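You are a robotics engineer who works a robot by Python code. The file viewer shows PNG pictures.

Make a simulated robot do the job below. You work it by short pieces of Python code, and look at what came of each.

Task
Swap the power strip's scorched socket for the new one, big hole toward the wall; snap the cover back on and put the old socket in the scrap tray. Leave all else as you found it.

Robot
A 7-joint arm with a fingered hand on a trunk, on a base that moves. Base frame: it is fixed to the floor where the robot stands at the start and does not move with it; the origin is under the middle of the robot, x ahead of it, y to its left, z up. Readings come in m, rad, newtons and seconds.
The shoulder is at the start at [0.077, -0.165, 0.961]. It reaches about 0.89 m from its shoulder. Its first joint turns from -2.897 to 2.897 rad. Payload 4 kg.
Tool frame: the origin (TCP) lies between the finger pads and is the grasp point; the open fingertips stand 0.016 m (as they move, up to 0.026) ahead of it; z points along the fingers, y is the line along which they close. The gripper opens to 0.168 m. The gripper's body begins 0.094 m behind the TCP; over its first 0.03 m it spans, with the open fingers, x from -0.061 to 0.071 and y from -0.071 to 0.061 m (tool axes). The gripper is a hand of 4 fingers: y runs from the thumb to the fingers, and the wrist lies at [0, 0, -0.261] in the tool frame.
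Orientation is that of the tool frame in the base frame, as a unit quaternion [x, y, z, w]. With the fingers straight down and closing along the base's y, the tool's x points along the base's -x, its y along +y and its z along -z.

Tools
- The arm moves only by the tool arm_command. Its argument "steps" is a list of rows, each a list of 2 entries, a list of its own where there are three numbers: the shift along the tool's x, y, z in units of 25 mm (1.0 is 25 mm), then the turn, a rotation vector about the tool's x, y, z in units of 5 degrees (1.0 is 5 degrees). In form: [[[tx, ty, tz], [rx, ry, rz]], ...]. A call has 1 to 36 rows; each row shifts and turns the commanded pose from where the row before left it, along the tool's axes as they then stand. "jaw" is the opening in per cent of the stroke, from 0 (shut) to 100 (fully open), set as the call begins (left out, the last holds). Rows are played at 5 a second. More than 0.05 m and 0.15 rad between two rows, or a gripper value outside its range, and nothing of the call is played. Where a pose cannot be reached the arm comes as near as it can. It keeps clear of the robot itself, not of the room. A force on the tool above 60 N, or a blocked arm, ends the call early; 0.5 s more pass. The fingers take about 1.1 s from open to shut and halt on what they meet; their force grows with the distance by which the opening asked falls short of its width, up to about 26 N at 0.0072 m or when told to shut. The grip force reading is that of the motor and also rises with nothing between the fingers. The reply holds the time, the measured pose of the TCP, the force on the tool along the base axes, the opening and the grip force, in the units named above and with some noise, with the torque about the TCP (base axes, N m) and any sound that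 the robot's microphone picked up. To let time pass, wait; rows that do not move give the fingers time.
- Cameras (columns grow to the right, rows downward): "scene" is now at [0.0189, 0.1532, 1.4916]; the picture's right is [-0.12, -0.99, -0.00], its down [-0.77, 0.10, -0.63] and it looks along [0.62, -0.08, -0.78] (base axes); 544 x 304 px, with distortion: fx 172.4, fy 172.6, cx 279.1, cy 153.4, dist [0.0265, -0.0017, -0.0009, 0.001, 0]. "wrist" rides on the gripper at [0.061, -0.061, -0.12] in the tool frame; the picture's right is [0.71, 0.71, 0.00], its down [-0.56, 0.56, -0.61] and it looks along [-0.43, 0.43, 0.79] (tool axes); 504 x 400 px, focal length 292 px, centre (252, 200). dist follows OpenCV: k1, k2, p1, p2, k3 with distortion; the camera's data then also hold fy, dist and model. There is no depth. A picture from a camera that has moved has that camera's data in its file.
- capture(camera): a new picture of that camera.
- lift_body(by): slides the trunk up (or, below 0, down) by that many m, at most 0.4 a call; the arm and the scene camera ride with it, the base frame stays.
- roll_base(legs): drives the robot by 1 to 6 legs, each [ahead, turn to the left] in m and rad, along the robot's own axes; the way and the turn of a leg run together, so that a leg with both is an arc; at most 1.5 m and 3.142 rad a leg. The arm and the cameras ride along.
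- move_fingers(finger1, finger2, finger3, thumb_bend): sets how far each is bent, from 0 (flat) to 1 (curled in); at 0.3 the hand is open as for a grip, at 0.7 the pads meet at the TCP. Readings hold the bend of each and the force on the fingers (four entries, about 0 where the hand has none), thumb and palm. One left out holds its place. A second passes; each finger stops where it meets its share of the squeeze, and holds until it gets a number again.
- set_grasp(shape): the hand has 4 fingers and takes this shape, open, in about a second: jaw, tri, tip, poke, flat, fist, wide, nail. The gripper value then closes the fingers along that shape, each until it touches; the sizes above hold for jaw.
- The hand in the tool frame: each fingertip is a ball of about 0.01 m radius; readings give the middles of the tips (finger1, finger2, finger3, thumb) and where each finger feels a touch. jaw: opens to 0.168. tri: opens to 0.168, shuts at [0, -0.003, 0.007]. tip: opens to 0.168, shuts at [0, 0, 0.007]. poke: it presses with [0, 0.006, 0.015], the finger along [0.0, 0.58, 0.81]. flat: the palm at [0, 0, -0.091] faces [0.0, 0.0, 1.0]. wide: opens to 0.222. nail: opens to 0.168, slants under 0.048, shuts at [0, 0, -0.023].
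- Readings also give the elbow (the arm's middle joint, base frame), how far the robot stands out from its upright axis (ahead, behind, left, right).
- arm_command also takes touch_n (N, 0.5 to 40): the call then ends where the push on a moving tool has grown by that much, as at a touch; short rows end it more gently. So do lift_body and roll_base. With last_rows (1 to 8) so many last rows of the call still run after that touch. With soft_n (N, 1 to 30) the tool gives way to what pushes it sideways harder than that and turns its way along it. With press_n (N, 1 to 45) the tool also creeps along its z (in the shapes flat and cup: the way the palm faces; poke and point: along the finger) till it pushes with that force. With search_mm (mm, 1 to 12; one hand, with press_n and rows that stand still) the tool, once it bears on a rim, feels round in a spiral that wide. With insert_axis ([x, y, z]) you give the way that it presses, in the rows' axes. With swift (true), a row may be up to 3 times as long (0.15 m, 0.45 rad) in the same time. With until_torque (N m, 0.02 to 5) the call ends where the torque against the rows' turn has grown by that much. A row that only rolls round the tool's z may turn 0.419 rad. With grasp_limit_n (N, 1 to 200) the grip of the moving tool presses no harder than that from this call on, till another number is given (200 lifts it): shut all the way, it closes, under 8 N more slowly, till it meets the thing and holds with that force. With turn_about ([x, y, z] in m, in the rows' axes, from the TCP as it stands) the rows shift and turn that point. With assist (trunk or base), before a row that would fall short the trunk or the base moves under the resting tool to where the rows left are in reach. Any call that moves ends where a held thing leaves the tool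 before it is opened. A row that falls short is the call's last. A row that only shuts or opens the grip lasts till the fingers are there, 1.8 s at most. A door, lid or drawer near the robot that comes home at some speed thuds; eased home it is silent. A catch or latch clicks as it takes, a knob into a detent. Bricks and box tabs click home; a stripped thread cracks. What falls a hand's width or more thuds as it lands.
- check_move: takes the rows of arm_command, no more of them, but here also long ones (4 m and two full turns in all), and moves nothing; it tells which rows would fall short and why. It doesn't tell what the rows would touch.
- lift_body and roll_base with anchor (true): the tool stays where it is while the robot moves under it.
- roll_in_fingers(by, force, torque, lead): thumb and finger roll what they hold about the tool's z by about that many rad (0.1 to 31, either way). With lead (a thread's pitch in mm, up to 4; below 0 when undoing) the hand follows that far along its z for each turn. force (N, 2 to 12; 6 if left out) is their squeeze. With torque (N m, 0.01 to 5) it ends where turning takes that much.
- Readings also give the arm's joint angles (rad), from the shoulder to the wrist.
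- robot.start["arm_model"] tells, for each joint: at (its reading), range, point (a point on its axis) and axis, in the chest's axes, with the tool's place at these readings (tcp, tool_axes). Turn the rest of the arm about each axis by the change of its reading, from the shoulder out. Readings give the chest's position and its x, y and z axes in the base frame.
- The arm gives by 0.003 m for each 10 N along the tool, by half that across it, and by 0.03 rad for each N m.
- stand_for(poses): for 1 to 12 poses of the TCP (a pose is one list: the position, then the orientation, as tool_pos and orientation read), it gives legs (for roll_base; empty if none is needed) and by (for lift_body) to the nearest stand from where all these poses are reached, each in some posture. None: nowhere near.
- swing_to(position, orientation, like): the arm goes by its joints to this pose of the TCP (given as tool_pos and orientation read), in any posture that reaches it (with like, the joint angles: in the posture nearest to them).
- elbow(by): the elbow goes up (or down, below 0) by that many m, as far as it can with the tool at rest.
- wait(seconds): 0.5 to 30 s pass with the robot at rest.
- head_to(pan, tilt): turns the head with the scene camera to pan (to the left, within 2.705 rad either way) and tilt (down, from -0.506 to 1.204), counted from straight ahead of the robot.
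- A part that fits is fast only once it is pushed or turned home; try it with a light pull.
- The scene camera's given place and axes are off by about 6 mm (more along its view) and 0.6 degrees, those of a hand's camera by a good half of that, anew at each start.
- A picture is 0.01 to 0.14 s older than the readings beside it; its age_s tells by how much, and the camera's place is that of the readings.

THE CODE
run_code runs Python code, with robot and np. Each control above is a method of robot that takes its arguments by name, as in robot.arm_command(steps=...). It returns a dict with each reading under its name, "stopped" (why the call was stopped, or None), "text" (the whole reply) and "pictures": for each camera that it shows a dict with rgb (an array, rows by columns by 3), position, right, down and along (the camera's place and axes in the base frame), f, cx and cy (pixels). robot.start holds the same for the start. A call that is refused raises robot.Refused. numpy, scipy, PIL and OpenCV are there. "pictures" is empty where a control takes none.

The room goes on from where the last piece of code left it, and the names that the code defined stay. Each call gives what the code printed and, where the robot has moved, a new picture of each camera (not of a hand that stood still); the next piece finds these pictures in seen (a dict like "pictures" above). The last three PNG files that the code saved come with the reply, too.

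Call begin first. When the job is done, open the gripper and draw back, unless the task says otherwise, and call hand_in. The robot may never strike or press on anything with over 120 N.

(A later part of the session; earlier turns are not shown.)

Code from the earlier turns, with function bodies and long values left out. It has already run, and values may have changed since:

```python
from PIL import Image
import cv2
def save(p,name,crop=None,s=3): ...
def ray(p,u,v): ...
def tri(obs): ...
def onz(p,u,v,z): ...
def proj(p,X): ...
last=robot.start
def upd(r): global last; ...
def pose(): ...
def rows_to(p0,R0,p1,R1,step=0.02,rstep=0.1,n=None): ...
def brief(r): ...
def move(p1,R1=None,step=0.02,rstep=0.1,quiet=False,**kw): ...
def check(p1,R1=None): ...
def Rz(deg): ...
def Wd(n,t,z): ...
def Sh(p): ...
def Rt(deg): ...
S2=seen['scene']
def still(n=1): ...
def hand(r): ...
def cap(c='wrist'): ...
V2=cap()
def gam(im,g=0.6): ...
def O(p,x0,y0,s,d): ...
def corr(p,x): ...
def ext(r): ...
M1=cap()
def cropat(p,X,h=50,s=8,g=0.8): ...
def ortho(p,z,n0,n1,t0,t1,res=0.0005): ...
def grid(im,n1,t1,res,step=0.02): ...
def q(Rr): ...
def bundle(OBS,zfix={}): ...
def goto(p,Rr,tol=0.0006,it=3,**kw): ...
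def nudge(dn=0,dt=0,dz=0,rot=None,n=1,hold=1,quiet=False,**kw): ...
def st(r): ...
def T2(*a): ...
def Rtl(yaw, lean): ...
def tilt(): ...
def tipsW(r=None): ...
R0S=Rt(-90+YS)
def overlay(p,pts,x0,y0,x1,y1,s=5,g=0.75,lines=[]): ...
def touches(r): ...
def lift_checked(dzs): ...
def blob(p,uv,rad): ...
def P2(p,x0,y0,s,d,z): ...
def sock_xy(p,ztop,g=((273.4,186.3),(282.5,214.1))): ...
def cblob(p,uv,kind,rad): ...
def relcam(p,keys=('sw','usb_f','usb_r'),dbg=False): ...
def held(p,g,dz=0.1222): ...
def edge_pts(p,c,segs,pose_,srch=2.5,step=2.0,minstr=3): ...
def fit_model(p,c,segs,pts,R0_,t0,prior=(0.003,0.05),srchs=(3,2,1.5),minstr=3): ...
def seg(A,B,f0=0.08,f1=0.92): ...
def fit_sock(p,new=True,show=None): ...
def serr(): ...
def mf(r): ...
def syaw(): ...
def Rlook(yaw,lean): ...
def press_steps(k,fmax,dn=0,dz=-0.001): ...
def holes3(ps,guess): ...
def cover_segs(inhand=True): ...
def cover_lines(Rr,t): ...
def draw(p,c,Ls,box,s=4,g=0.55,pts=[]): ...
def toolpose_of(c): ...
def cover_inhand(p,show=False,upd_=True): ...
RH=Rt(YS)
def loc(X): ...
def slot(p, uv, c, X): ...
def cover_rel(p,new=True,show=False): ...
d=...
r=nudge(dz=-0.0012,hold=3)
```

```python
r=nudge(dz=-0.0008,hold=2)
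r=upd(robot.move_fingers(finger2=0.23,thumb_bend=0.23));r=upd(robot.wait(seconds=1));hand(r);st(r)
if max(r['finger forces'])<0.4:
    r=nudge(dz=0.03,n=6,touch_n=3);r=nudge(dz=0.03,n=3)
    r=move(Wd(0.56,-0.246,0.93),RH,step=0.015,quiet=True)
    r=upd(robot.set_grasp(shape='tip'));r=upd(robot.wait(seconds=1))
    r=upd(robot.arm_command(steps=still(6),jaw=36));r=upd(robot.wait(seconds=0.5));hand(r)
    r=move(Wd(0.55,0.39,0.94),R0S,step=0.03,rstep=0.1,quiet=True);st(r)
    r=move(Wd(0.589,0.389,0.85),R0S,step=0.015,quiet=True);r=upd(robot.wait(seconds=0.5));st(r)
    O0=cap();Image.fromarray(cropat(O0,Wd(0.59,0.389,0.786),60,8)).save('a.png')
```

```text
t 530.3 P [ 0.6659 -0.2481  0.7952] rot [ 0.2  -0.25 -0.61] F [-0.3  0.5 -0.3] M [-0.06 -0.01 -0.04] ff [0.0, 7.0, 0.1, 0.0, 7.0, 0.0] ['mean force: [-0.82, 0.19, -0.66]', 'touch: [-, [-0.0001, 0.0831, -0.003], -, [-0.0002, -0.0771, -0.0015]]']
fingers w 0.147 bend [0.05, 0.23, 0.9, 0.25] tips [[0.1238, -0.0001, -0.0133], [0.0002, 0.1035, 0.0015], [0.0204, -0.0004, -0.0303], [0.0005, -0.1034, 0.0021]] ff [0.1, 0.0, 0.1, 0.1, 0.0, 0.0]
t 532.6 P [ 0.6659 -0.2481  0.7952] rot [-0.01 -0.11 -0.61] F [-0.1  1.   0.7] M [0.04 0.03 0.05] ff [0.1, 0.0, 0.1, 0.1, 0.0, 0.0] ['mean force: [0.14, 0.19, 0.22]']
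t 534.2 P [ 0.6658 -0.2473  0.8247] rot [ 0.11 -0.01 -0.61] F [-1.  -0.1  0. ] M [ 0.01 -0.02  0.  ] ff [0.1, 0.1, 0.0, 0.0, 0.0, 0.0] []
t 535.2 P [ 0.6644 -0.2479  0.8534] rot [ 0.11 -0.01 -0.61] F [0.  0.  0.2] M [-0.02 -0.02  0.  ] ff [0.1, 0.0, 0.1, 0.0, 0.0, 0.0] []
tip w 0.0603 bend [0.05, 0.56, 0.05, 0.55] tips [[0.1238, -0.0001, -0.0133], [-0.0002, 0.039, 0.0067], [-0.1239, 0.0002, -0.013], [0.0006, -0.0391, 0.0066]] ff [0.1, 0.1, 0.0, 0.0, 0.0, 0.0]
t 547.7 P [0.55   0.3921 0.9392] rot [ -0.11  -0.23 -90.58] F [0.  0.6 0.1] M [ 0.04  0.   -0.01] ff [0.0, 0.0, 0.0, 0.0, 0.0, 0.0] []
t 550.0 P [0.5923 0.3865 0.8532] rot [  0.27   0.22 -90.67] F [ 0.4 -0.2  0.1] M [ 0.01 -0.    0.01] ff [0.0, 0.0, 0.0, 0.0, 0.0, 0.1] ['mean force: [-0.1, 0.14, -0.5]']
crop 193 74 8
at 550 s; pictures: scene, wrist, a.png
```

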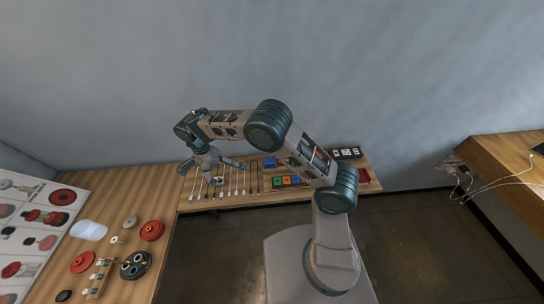

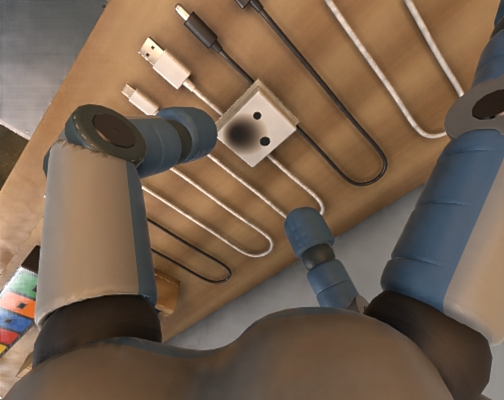

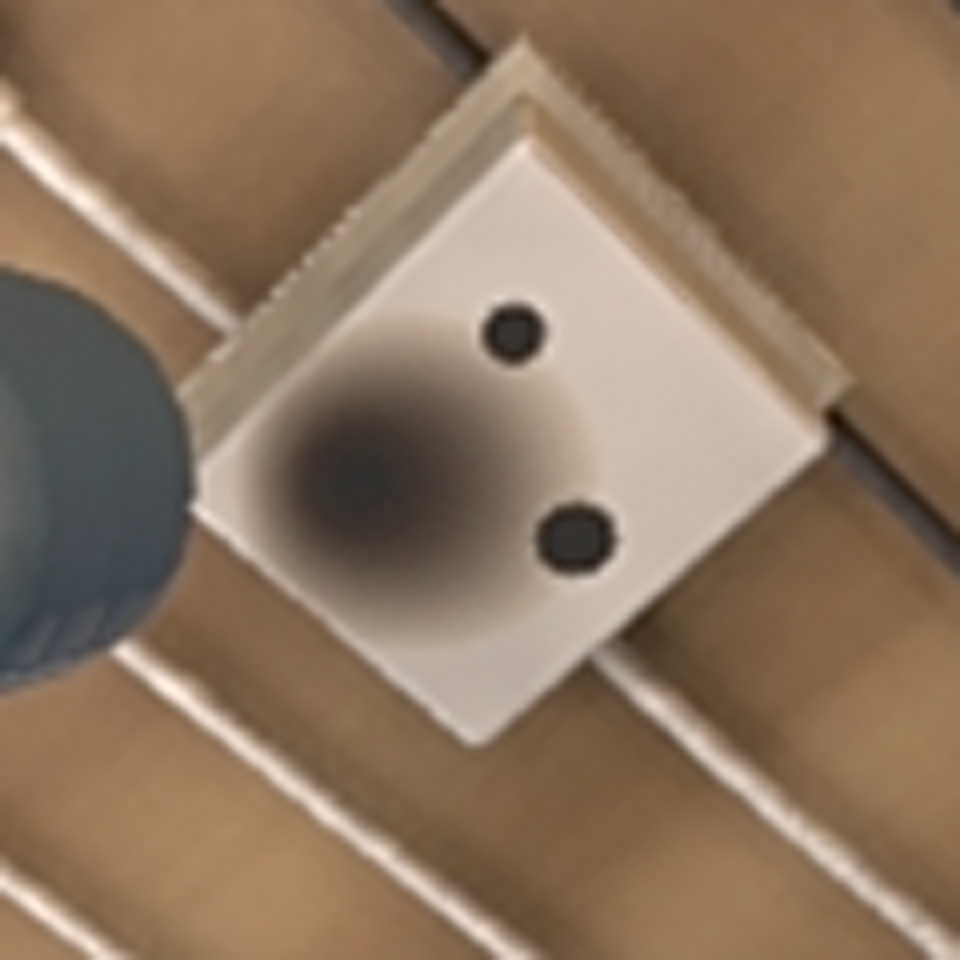

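```python
d=P2(O0,193,74,8,dict(fL=(530,138),fR=(185,497),rR=(474,750),rL=(833,437)),0.7867)
co=np.mean(list(d.values()),0);yv=(d['rL']+d['rR']-d['fL']-d['fR']);oyaw=np.degrees(np.arctan2(-yv[0],yv[1]));print(co,oyaw)
r=upd(robot.move_fingers(finger1=0.05,finger2=0.56,finger3=0.9,thumb_bend=0.56));r=upd(robot.wait(seconds=7));hand(r)
r=upd(robot.arm_command(steps=still(2),grasp_limit_n=12));hand(r)
p=Sh(last['tool_pos'])
r=nudge(dn=co[0]-p[0],dt=co[1]-p[1],dz=0.80-p[2],n=8,touch_n=3)
p=Sh(last['tool_pos'])
r=nudge(dn=(co[0]-p[0])*0.6,dt=(co[1]-p[1])*0.6,dz=0.788-p[2],n=5,hold=2,touch_n=2.5);print(tipsW())
```

```text
[0.5901 0.3912 0.7867] -90.8398266450922
fingers w 0.1164 bend [0.05, 0.56, 0.9, 0.56] tips [[0.1238, -0.0001, -0.0133], [-0.0001, 0.038, 0.007], [0.0202, 0.0001, -0.0305], [0.0002, -0.0388, 0.0068]] ff [0.0, 0.0, 0.0, 0.0, 0.0, 0.0]
fingers w 0.1164 bend [0.05, 0.56, 0.9, 0.56] tips [[0.1238, -0.0001, -0.0133], [-0.0001, 0.038, 0.007], [0.0202, 0.0001, -0.0305], [0.0002, -0.0388, 0.0068]] ff [0.1, 0.0, 0.0, 0.0, 0.1, 0.0]
t 561.4 P [0.5877 0.394  0.799 ] rot [  0.27   0.22 -90.67] F [0.4 0.  0.3] M [-0.01  0.    0.  ] ff [0.0, 0.0, 0.1, 0.1, 0.0, 0.0] []
t 563.0 P [0.5894 0.3916 0.7878] rot [  0.27   0.22 -90.67] F [-0.1  0.1  0.9] M [0.03 0.01 0.02] ff [0.0, 0.0, 0.1, 0.2, 0.0, 0.1] ['mean force: [0.1, -0.05, -0.42]']
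[[0.5906 0.5154 0.8016]
 [0.6274 0.3911 0.781 ]
 [0.5896 0.4117 0.8184]
 [0.5506 0.3923 0.7808]]
at 563 s; pictures: scene, wrist
```

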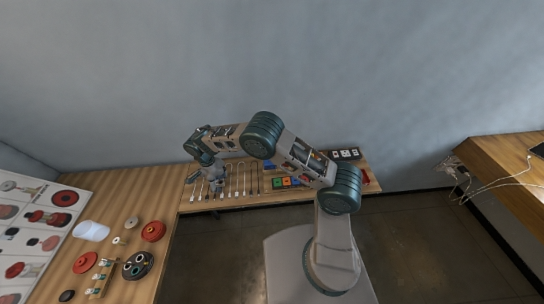

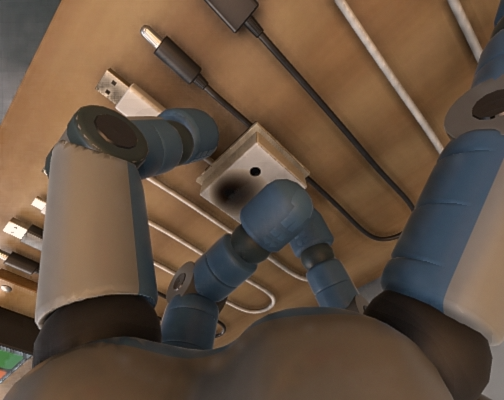

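```python
r=upd(robot.move_fingers(finger2=0.645,thumb_bend=0.628));r=upd(robot.wait(seconds=2));hand(r);st(r)
O1=cap()
if min(r['finger forces'][1],r['finger forces'][4])>0.9:
    r=nudge(dz=0.004,n=2,hold=2);r=nudge(dz=0.012,n=3,hold=3);hand(r)
O2=cap()
Image.fromarray(np.hstack([cv2.resize(gam(p['rgb'],0.7)[100:280,160:360],None,fx=3.2,fy=3.2,interpolation=cv2.INTER_CUBIC) for p in [O1,O2]])).save('a.png')
```

```text
fingers w 0.1135 bend [0.05, 0.62, 0.9, 0.62] tips [[0.1238, -0.0001, -0.0133], [-0.0001, 0.0259, 0.0076], [0.0202, 0.0001, -0.0305], [0.0002, -0.0264, 0.0075]] ff [0.0, 4.2, 0.0, 0.1, 4.3, 0.0]
t 566.3 P [0.5894 0.3917 0.7877] rot [  0.27   0.22 -90.67] F [-0.4  0.6 -0.3] M [-0.01 -0.01 -0.01] ff [0.0, 4.2, 0.0, 0.1, 4.3, 0.0] ['mean force: [0.11, 0.02, -0.09]', 'touch: [-, [0.0007, 0.0193, 0.0094], -, [-0.0005, -0.0201, 0.0071]]']
t 567.3 P [0.5888 0.3908 0.7917] rot [  0.27   0.21 -90.83] F [-0.3  0.9 -1. ] M [-0.02 -0.02  0.01] ff [0.0, 4.2, 0.0, 0.0, 4.1, 0.1] ['mean force: [0.42, 0.11, -0.37]', 'touch: [-, [0.0004, 0.0193, 0.0088], -, [0.0, -0.019, 0.0071]]']
t 568.6 P [0.5895 0.3911 0.8026] rot [  0.27   0.21 -90.83] F [ 0.1 -0.7  0. ] M [0.04 0.   0.03] ff [0.0, 4.2, 0.0, 0.0, 4.1, 0.0] ['mean force: [-0.08, 0.04, -0.22]', 'touch: [-, [-0.0001, 0.019, 0.0087], -, [-0.0003, -0.0191, 0.0072]]']
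fingers w 0.1135 bend [0.05, 0.62, 0.9, 0.62] tips [[0.1238, -0.0001, -0.0133], [-0.0001, 0.0259, 0.0076], [0.0202, 0.0001, -0.0305], [0.0002, -0.0264, 0.0075]] ff [0.0, 4.2, 0.0, 0.0, 4.1, 0.0]
at 569 s; pictures: scene, wrist, a.png
```

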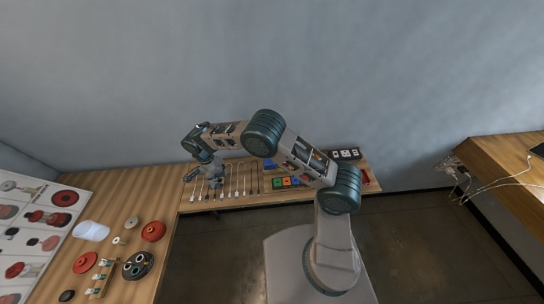

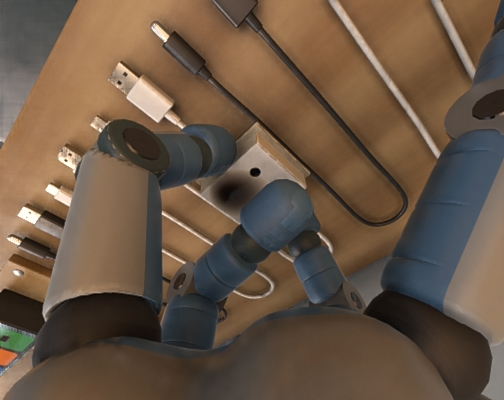

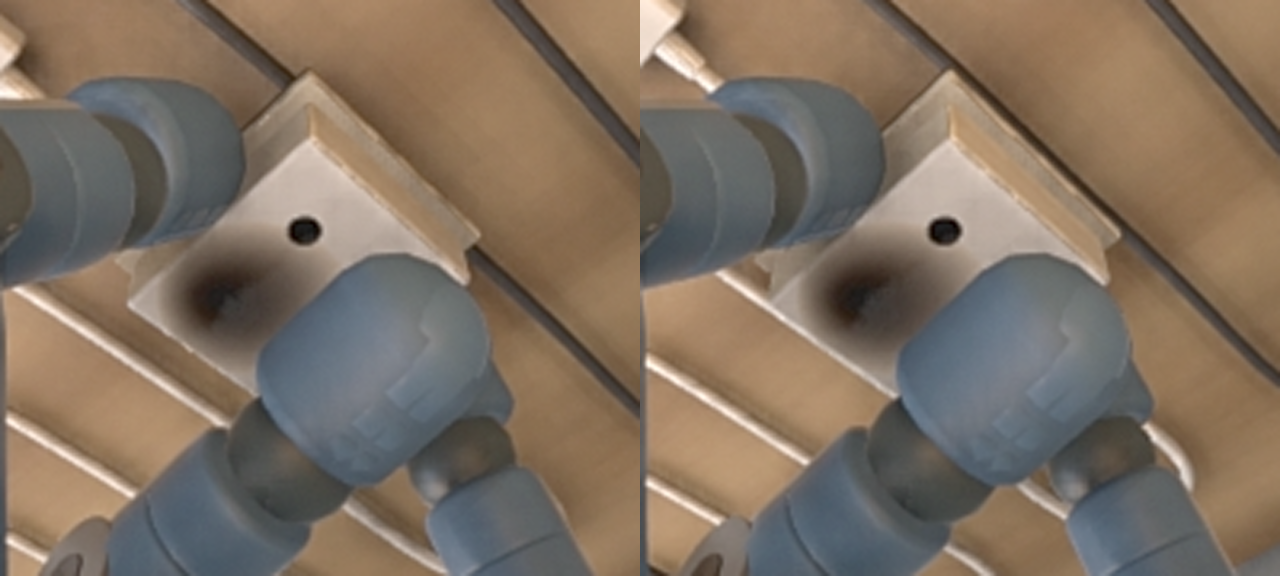

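```python
r=move(Wd(0.56,0.39,0.92),R0S,step=0.012,quiet=True);st(r)
r=move(Wd(0.54,-0.2635,0.92),Rt(-1),step=0.018,rstep=0.06,quiet=True);st(r)
r=move(Wd(0.536,-0.2635,0.825),Rt(-1),step=0.01,quiet=True,touch_n=3);st(r)
r=upd(robot.wait(seconds=0.5));O3=cap()
Image.fromarray(grid(ortho(O3,0.785,0.46,0.62,-0.34,-0.18,0.00025),0.62,-0.18,0.00025,0.01)).save('a.png')
```

```text
t 571.2 P [0.5598 0.3904 0.9219] rot [ -0.02  -0.16 -90.25] F [-0.1  1.  -0.1] M [ 0.03 -0.01 -0.03] ff [0.0, 4.2, 0.1, 0.0, 4.2, 0.1] ['touch: [-, [-0.0001, 0.0187, 0.009], -, [-0.0001, -0.0189, 0.0072]]']
t 579.7 P [ 0.5379 -0.2649  0.9174] rot [-0.13 -0.1  -0.95] F [ 0.4 -0.4 -0.6] M [ 0.01 -0.03  0.01] ff [0.0, 4.1, 0.0, 0.1, 4.1, 0.0] ['touch: [-, [0.0, 0.0189, 0.008], -, [-0.0002, -0.0202, 0.0078]]']
t 583.8 P [ 0.5361 -0.2624  0.826 ] rot [-0.11  0.01 -1.31] F [-0.4  1.  -0.6] M [0.03 0.04 0.  ] ff [0.0, 4.1, 0.0, 0.0, 4.1, 0.1] ['touch: [-, [-0.0001, 0.019, 0.0087], -, [0.0004, -0.0194, 0.0069]]']
at 584 s; pictures: scene, wrist, a.png
```

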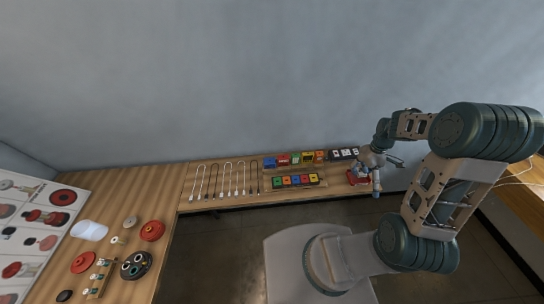

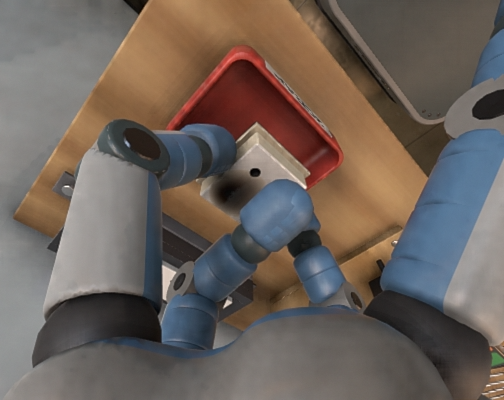

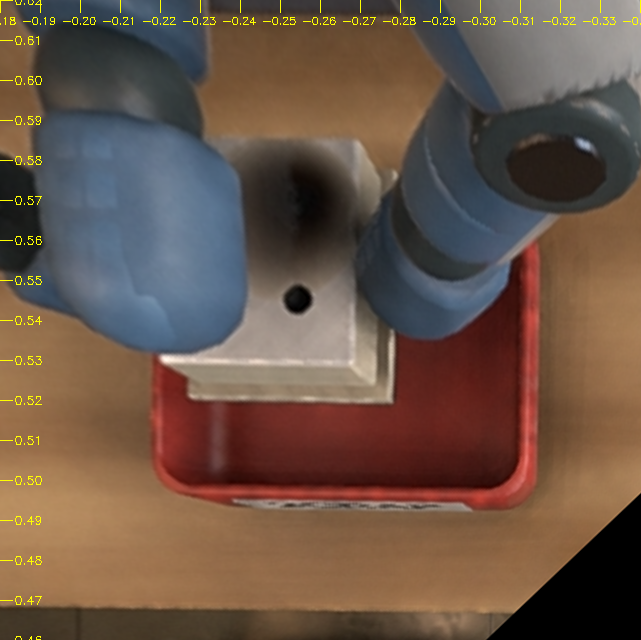

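```python
r=nudge(dt=-0.002,dz=-0.022,n=6,touch_n=2.5)
r=nudge(dz=-0.018,n=12,touch_n=1.8)
r=upd(robot.wait(seconds=0.5));st(r);print(tipsW())
```

```text
t 586.0 P [ 0.5357 -0.2654  0.8032] rot [-0.11  0.01 -1.19] F [ 0.1 -0.4  0.1] M [-0.03  0.01  0.01] ff [0.0, 4.1, 0.0, 0.0, 4.1, 0.0] ['touch: [-, [0.0001, 0.0192, 0.0078], -, [0.0, -0.0192, 0.0062]]']
t 588.6 P [ 0.5351 -0.2651  0.7906] rot [ 0.    0.   -1.31] F [-0.3  0.3  0.3] M [ 0.01 -0.01  0.03] ff [0.0, 4.8, 0.1, 0.1, 4.6, 0.0] ['touch: [-, [-0.0001, 0.0189, 0.0089], -, [0.0004, -0.0196, 0.0066]]', "stopped in row 10: the force on the tool changed by as much as was asked; the commanded pose now lies on the row's line, as far along as the tool got"]
t 589.1 P [ 0.5352 -0.2652  0.7906] rot [ 0.    0.   -1.31] F [ 0.4 -0.7  1.1] M [ 0.02 -0.    0.02] ff [0.0, 4.7, 0.0, 0.0, 4.6, 0.0] ['mean force: [0.02, 0.32, 0.51]', 'touch: [-, [-0.0001, 0.0192, 0.009], -, [0.0, -0.02, 0.0071]]']
[[ 0.4115 -0.2624  0.8039]
 [ 0.5359 -0.2393  0.783 ]
 [ 0.515  -0.2646  0.8211]
 [ 0.5344 -0.2916  0.7831]]
at 589 s; pictures: scene, wrist
```

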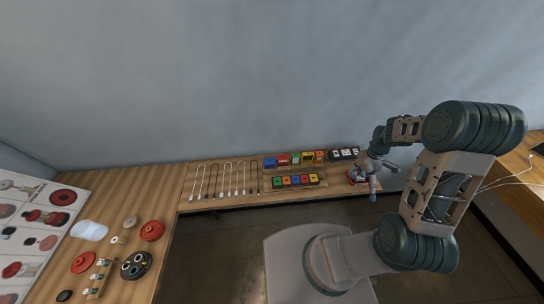

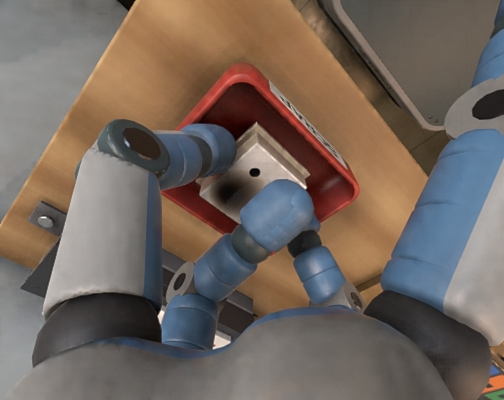

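```python
r=upd(robot.move_fingers(finger2=0.59,thumb_bend=0.593));r=upd(robot.wait(seconds=1.5));hand(r);st(r)
if max(r['finger forces'])<0.4:
    r=nudge(dz=0.025,n=6,touch_n=2.5);r=nudge(dz=0.08,n=5)
    r=upd(robot.set_grasp(shape='jaw'));r=upd(robot.arm_command(steps=still(6),jaw=100,grasp_limit_n=200));r=upd(robot.wait(seconds=1.5));hand(r)
    r=move(Wd(0.575,-0.255,0.90),Rt(-45),step=0.015,quiet=True);r=upd(robot.wait(seconds=0.5));Z0=cap()
    r=move(Wd(0.61,-0.246,0.875),Rlook(-45,25),step=0.01,rstep=0.06,quiet=True,touch_n=4);r=upd(robot.wait(seconds=0.5));Z1=cap()
    Image.fromarray(np.vstack([cv2.resize(gam(p['rgb'],0.6)[145:245,160:370],None,fx=6,fy=6,interpolation=cv2.INTER_CUBIC) for p in [V2,Z0]])).save('a.png')
    save(Z0,'b.png',None,2);Image.fromarray(cropat(Z1,Wd(0.65,-0.246,0.785),125,5,0.55)).save('c.png')
```

```text
fingers w 0.1148 bend [0.05, 0.59, 0.9, 0.59] tips [[0.1238, -0.0001, -0.0133], [0.0002, 0.0323, 0.0073], [0.0202, 0.0001, -0.0305], [-0.0004, -0.0321, 0.0058]] ff [0.0, 0.3, 0.0, 0.1, 0.1, 0.1]
t 591.6 P [ 0.5352 -0.2653  0.7904] rot [ 0.    0.   -1.31] F [ 0.3 -0.7 -0.4] M [-0.01 -0.01  0.  ] ff [0.0, 0.3, 0.0, 0.1, 0.1, 0.1] ['mean force: [-0.09, -0.3, 0.21]']
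t 593.1 P [ 0.5367 -0.2648  0.8154] rot [-0.01 -0.11 -1.31] F [ 1.  -0.   0.6] M [ 0.01 -0.02  0.  ] ff [0.0, 0.0, 0.1, 0.0, 0.1, 0.1] []
t 594.6 P [ 0.5363 -0.2653  0.8966] rot [-0.11  0.01 -1.31] F [-0.5 -1.1  0.1] M [-0.03 -0.    0.02] ff [0.1, 0.1, 0.1, 0.0, 0.0, 0.0] []
jaw w 0.1679 bend [0.3, 0.3, 0.3, 0.3] tips [[0.0944, 0.0002, 0.007], [0.0005, 0.0927, 0.0071], [-0.0936, -0.0004, 0.0063], [0.0005, -0.0946, 0.0065]] ff [0.0, 0.0, 0.1, 0.1, 0.0, 0.0]
crop 127 0 5
at 604 s; pictures: scene, wrist, a.png, b.png, c.png
```

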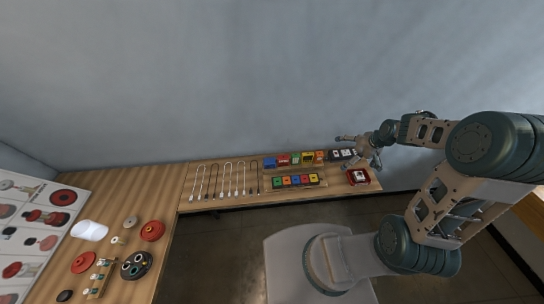

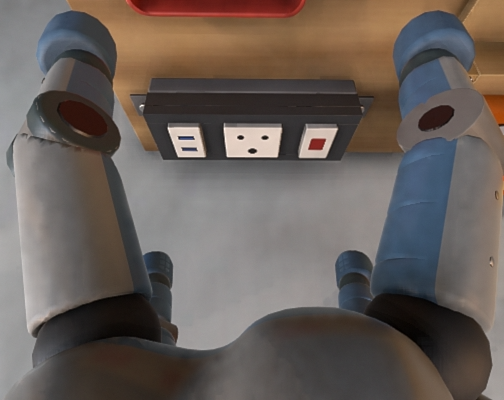

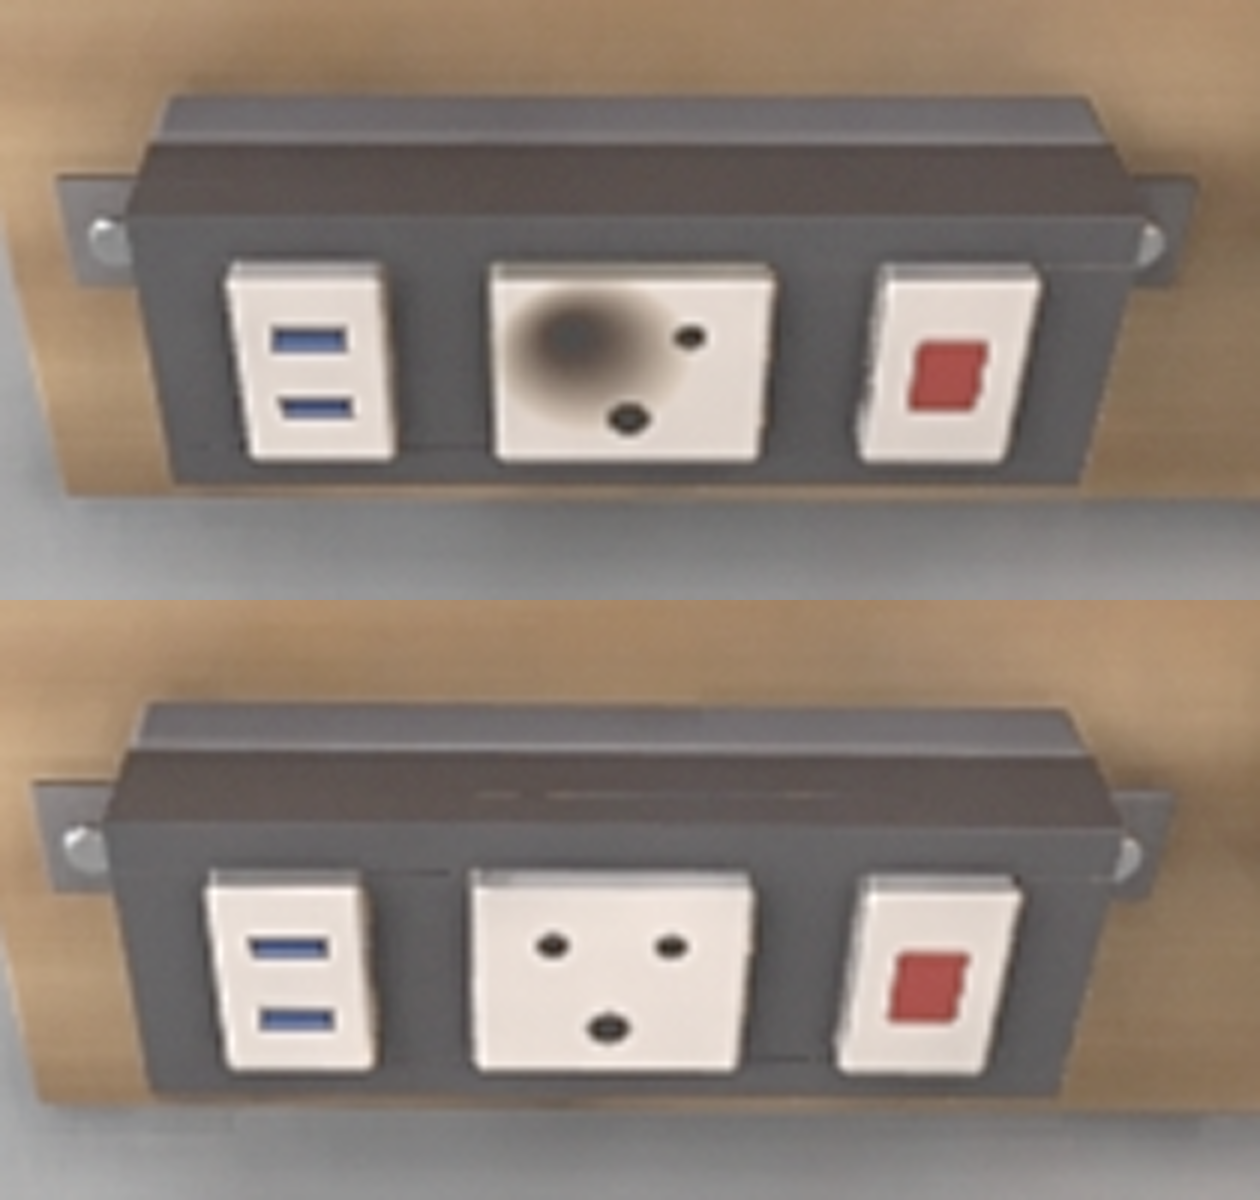

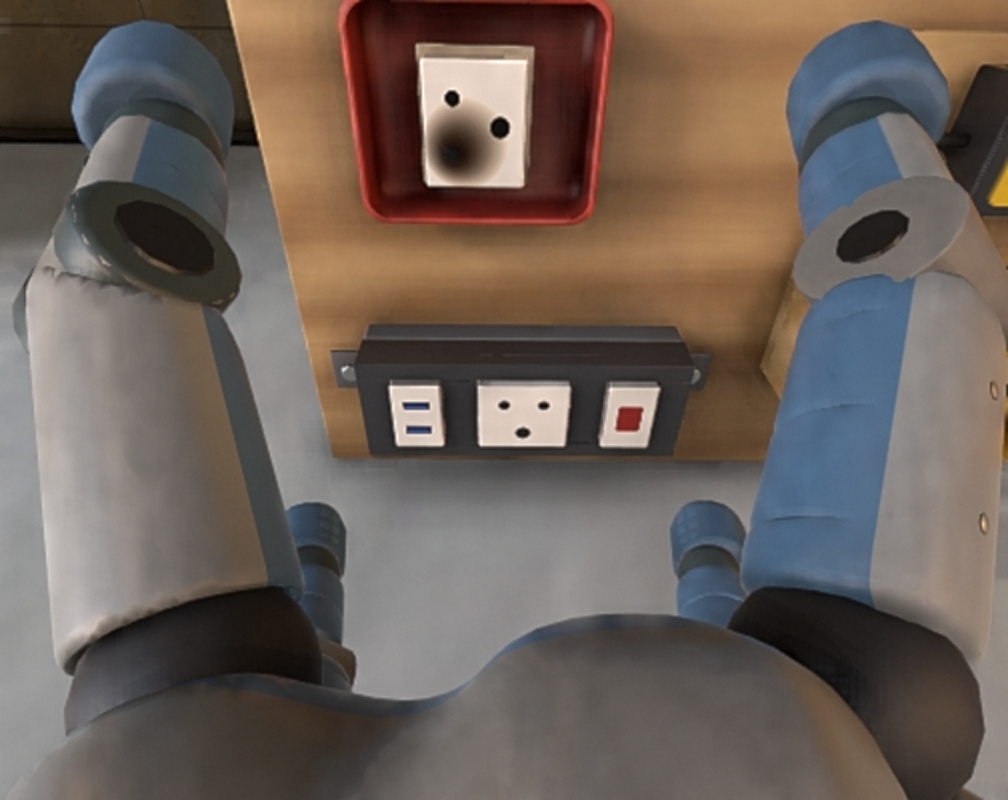

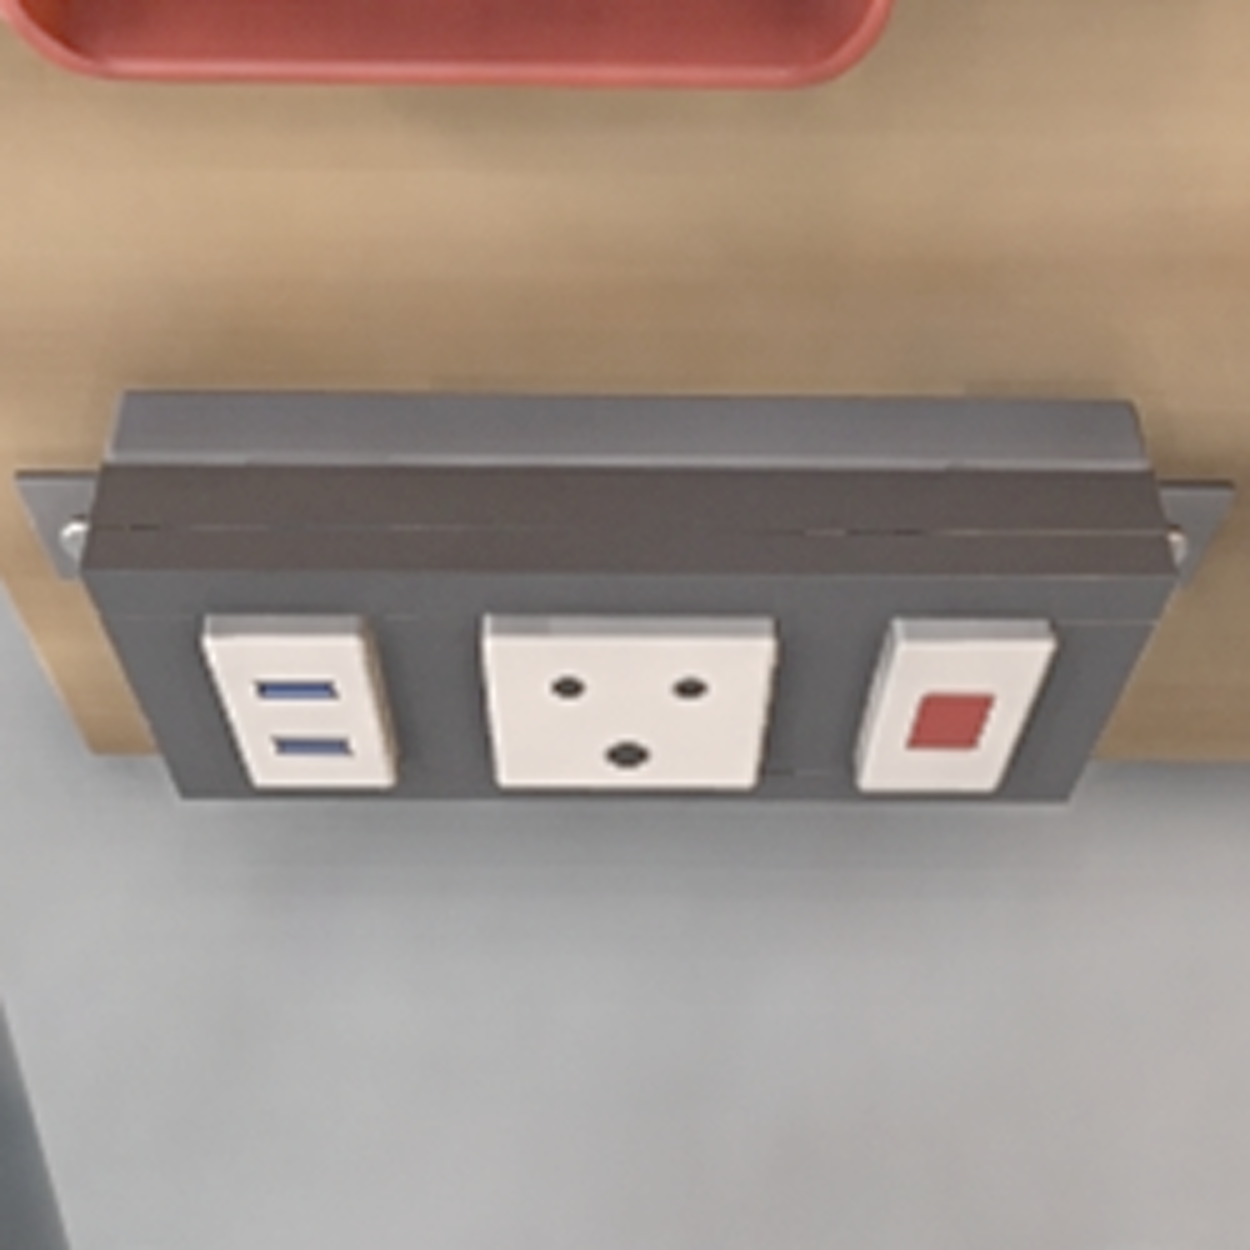

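```python
r=move(Wd(0.56,-0.25,0.93),Rt(-45),step=0.012,rstep=0.08,quiet=True)
r=move(Wd(0.50,-0.17,0.98),Rt(-45),step=0.02,quiet=True);r=upd(robot.wait(seconds=0.5));Z2=cap()
r=move(Wd(0.47,-0.33,1.02),Rt(0),step=0.02,quiet=True);r=upd(robot.wait(seconds=1));st(r);hand(r)
ZS=cap('scene')
Image.fromarray(np.vstack([cv2.resize(p['rgb'][135:304,0:400],None,fx=3.4,fy=3.4,interpolation=cv2.INTER_CUBIC) for p in [S2,ZS]])).save('a.png')
Image.fromarray(np.hstack([cv2.resize(p['rgb'][20:250,100:410],None,fx=2.2,fy=2.2,interpolation=cv2.INTER_CUBIC) for p in [M1,Z2]])).save('b.png')
```

```text
t 610.7 P [ 0.4701 -0.3308  1.0211] rot [-0.34  0.04  0.07] F [ 0.5 -0.3 -0.2] M [-0.03  0.02  0.03] ff [0.0, 0.0, 0.0, 0.1, 0.0, 0.0] ['mean force: [0.01, 0.02, -0.22]']
jaw w 0.1679 bend [0.3, 0.3, 0.3, 0.3] tips [[0.0944, 0.0002, 0.007], [0.0005, 0.0927, 0.0071], [-0.0936, -0.0004, 0.0063], [0.0005, -0.0946, 0.0065]] ff [0.0, 0.0, 0.0, 0.1, 0.0, 0.0]
at 611 s; pictures: scene, wrist, a.png, b.png
```

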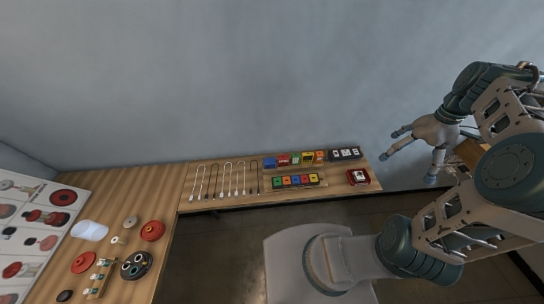

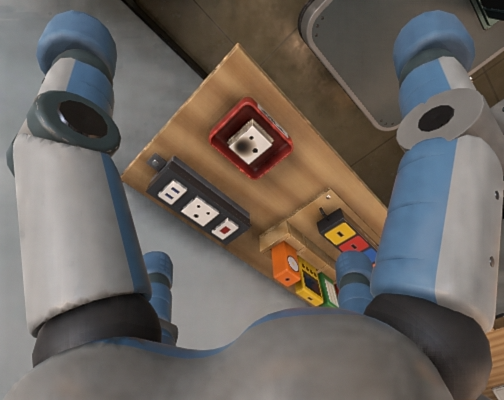

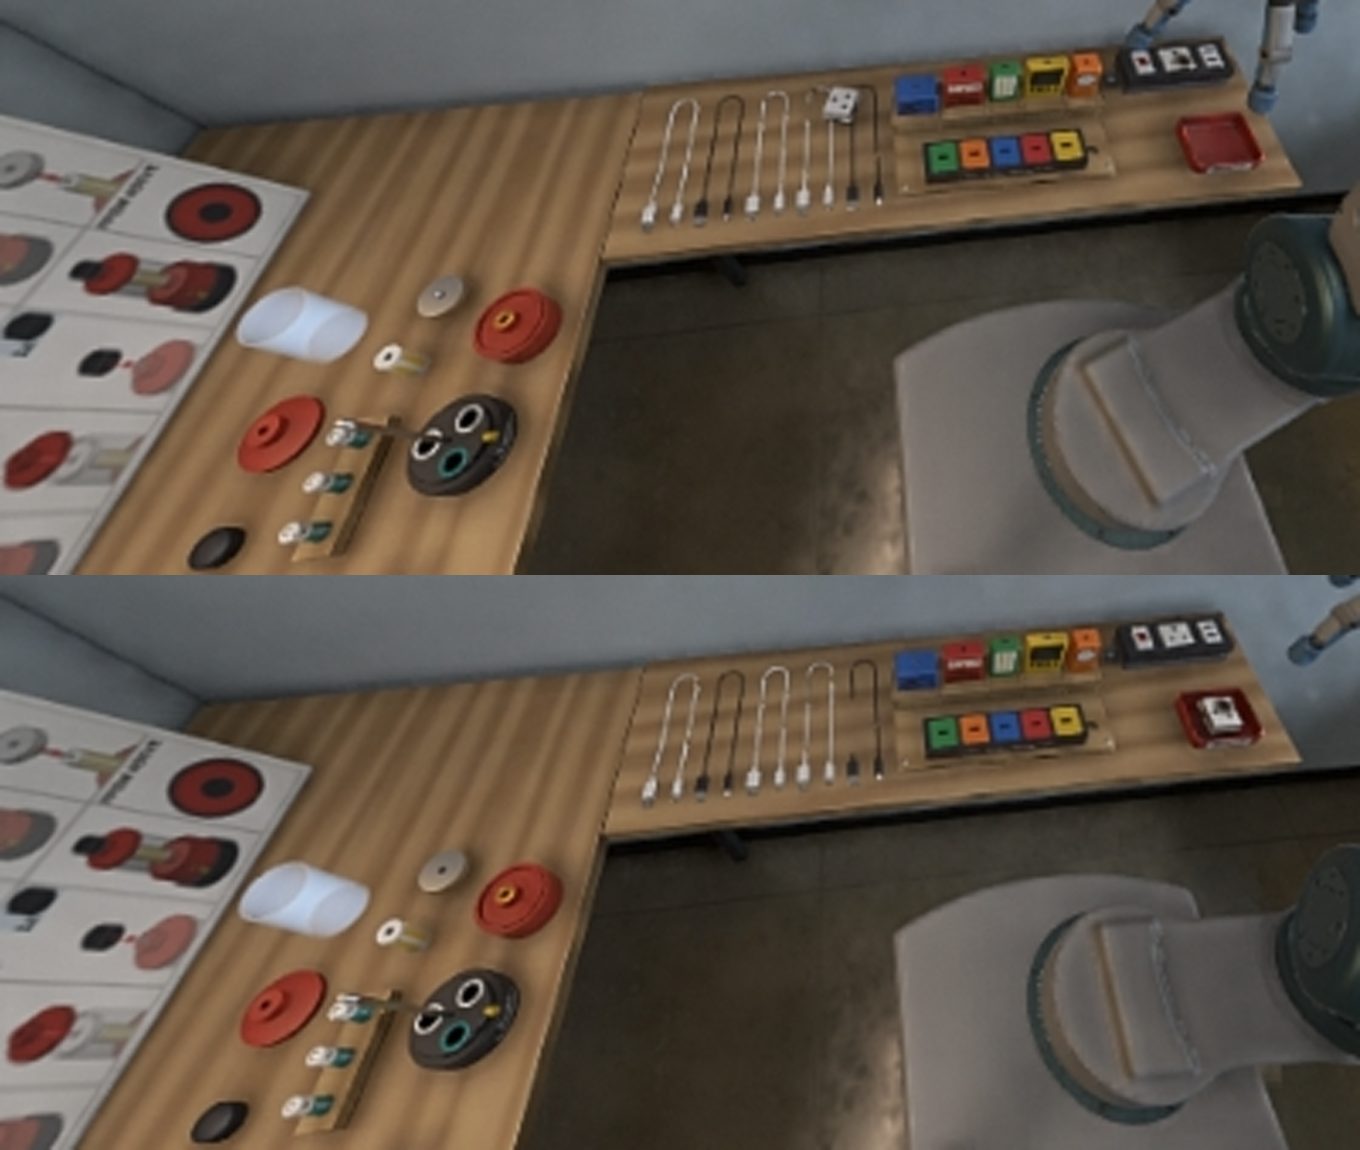

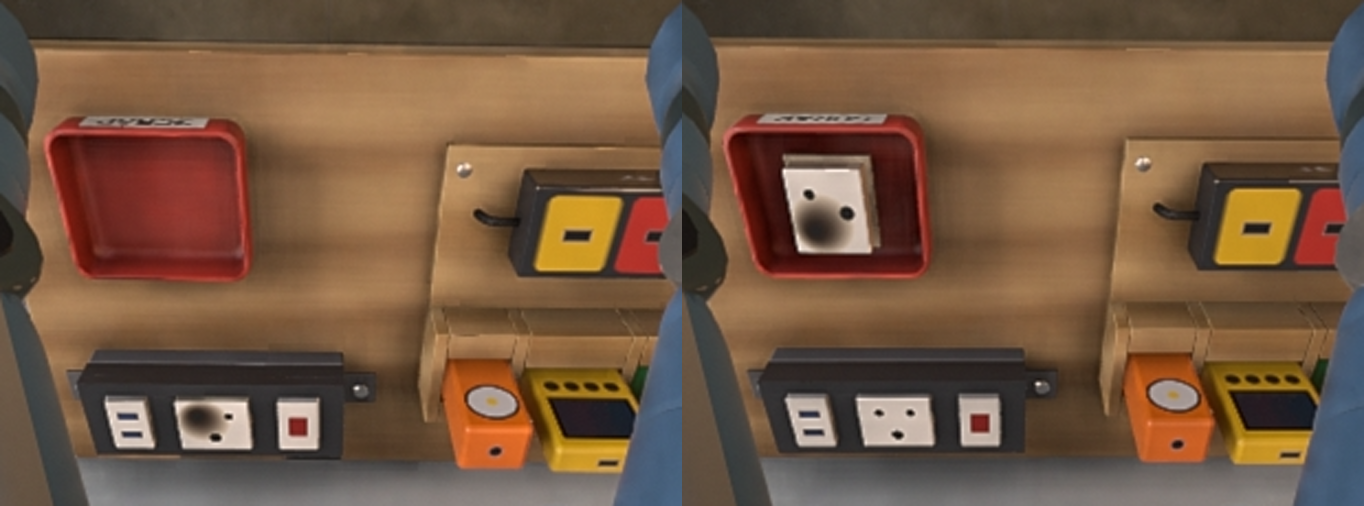

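Request:
hand_in()

```text
Handed in.
```

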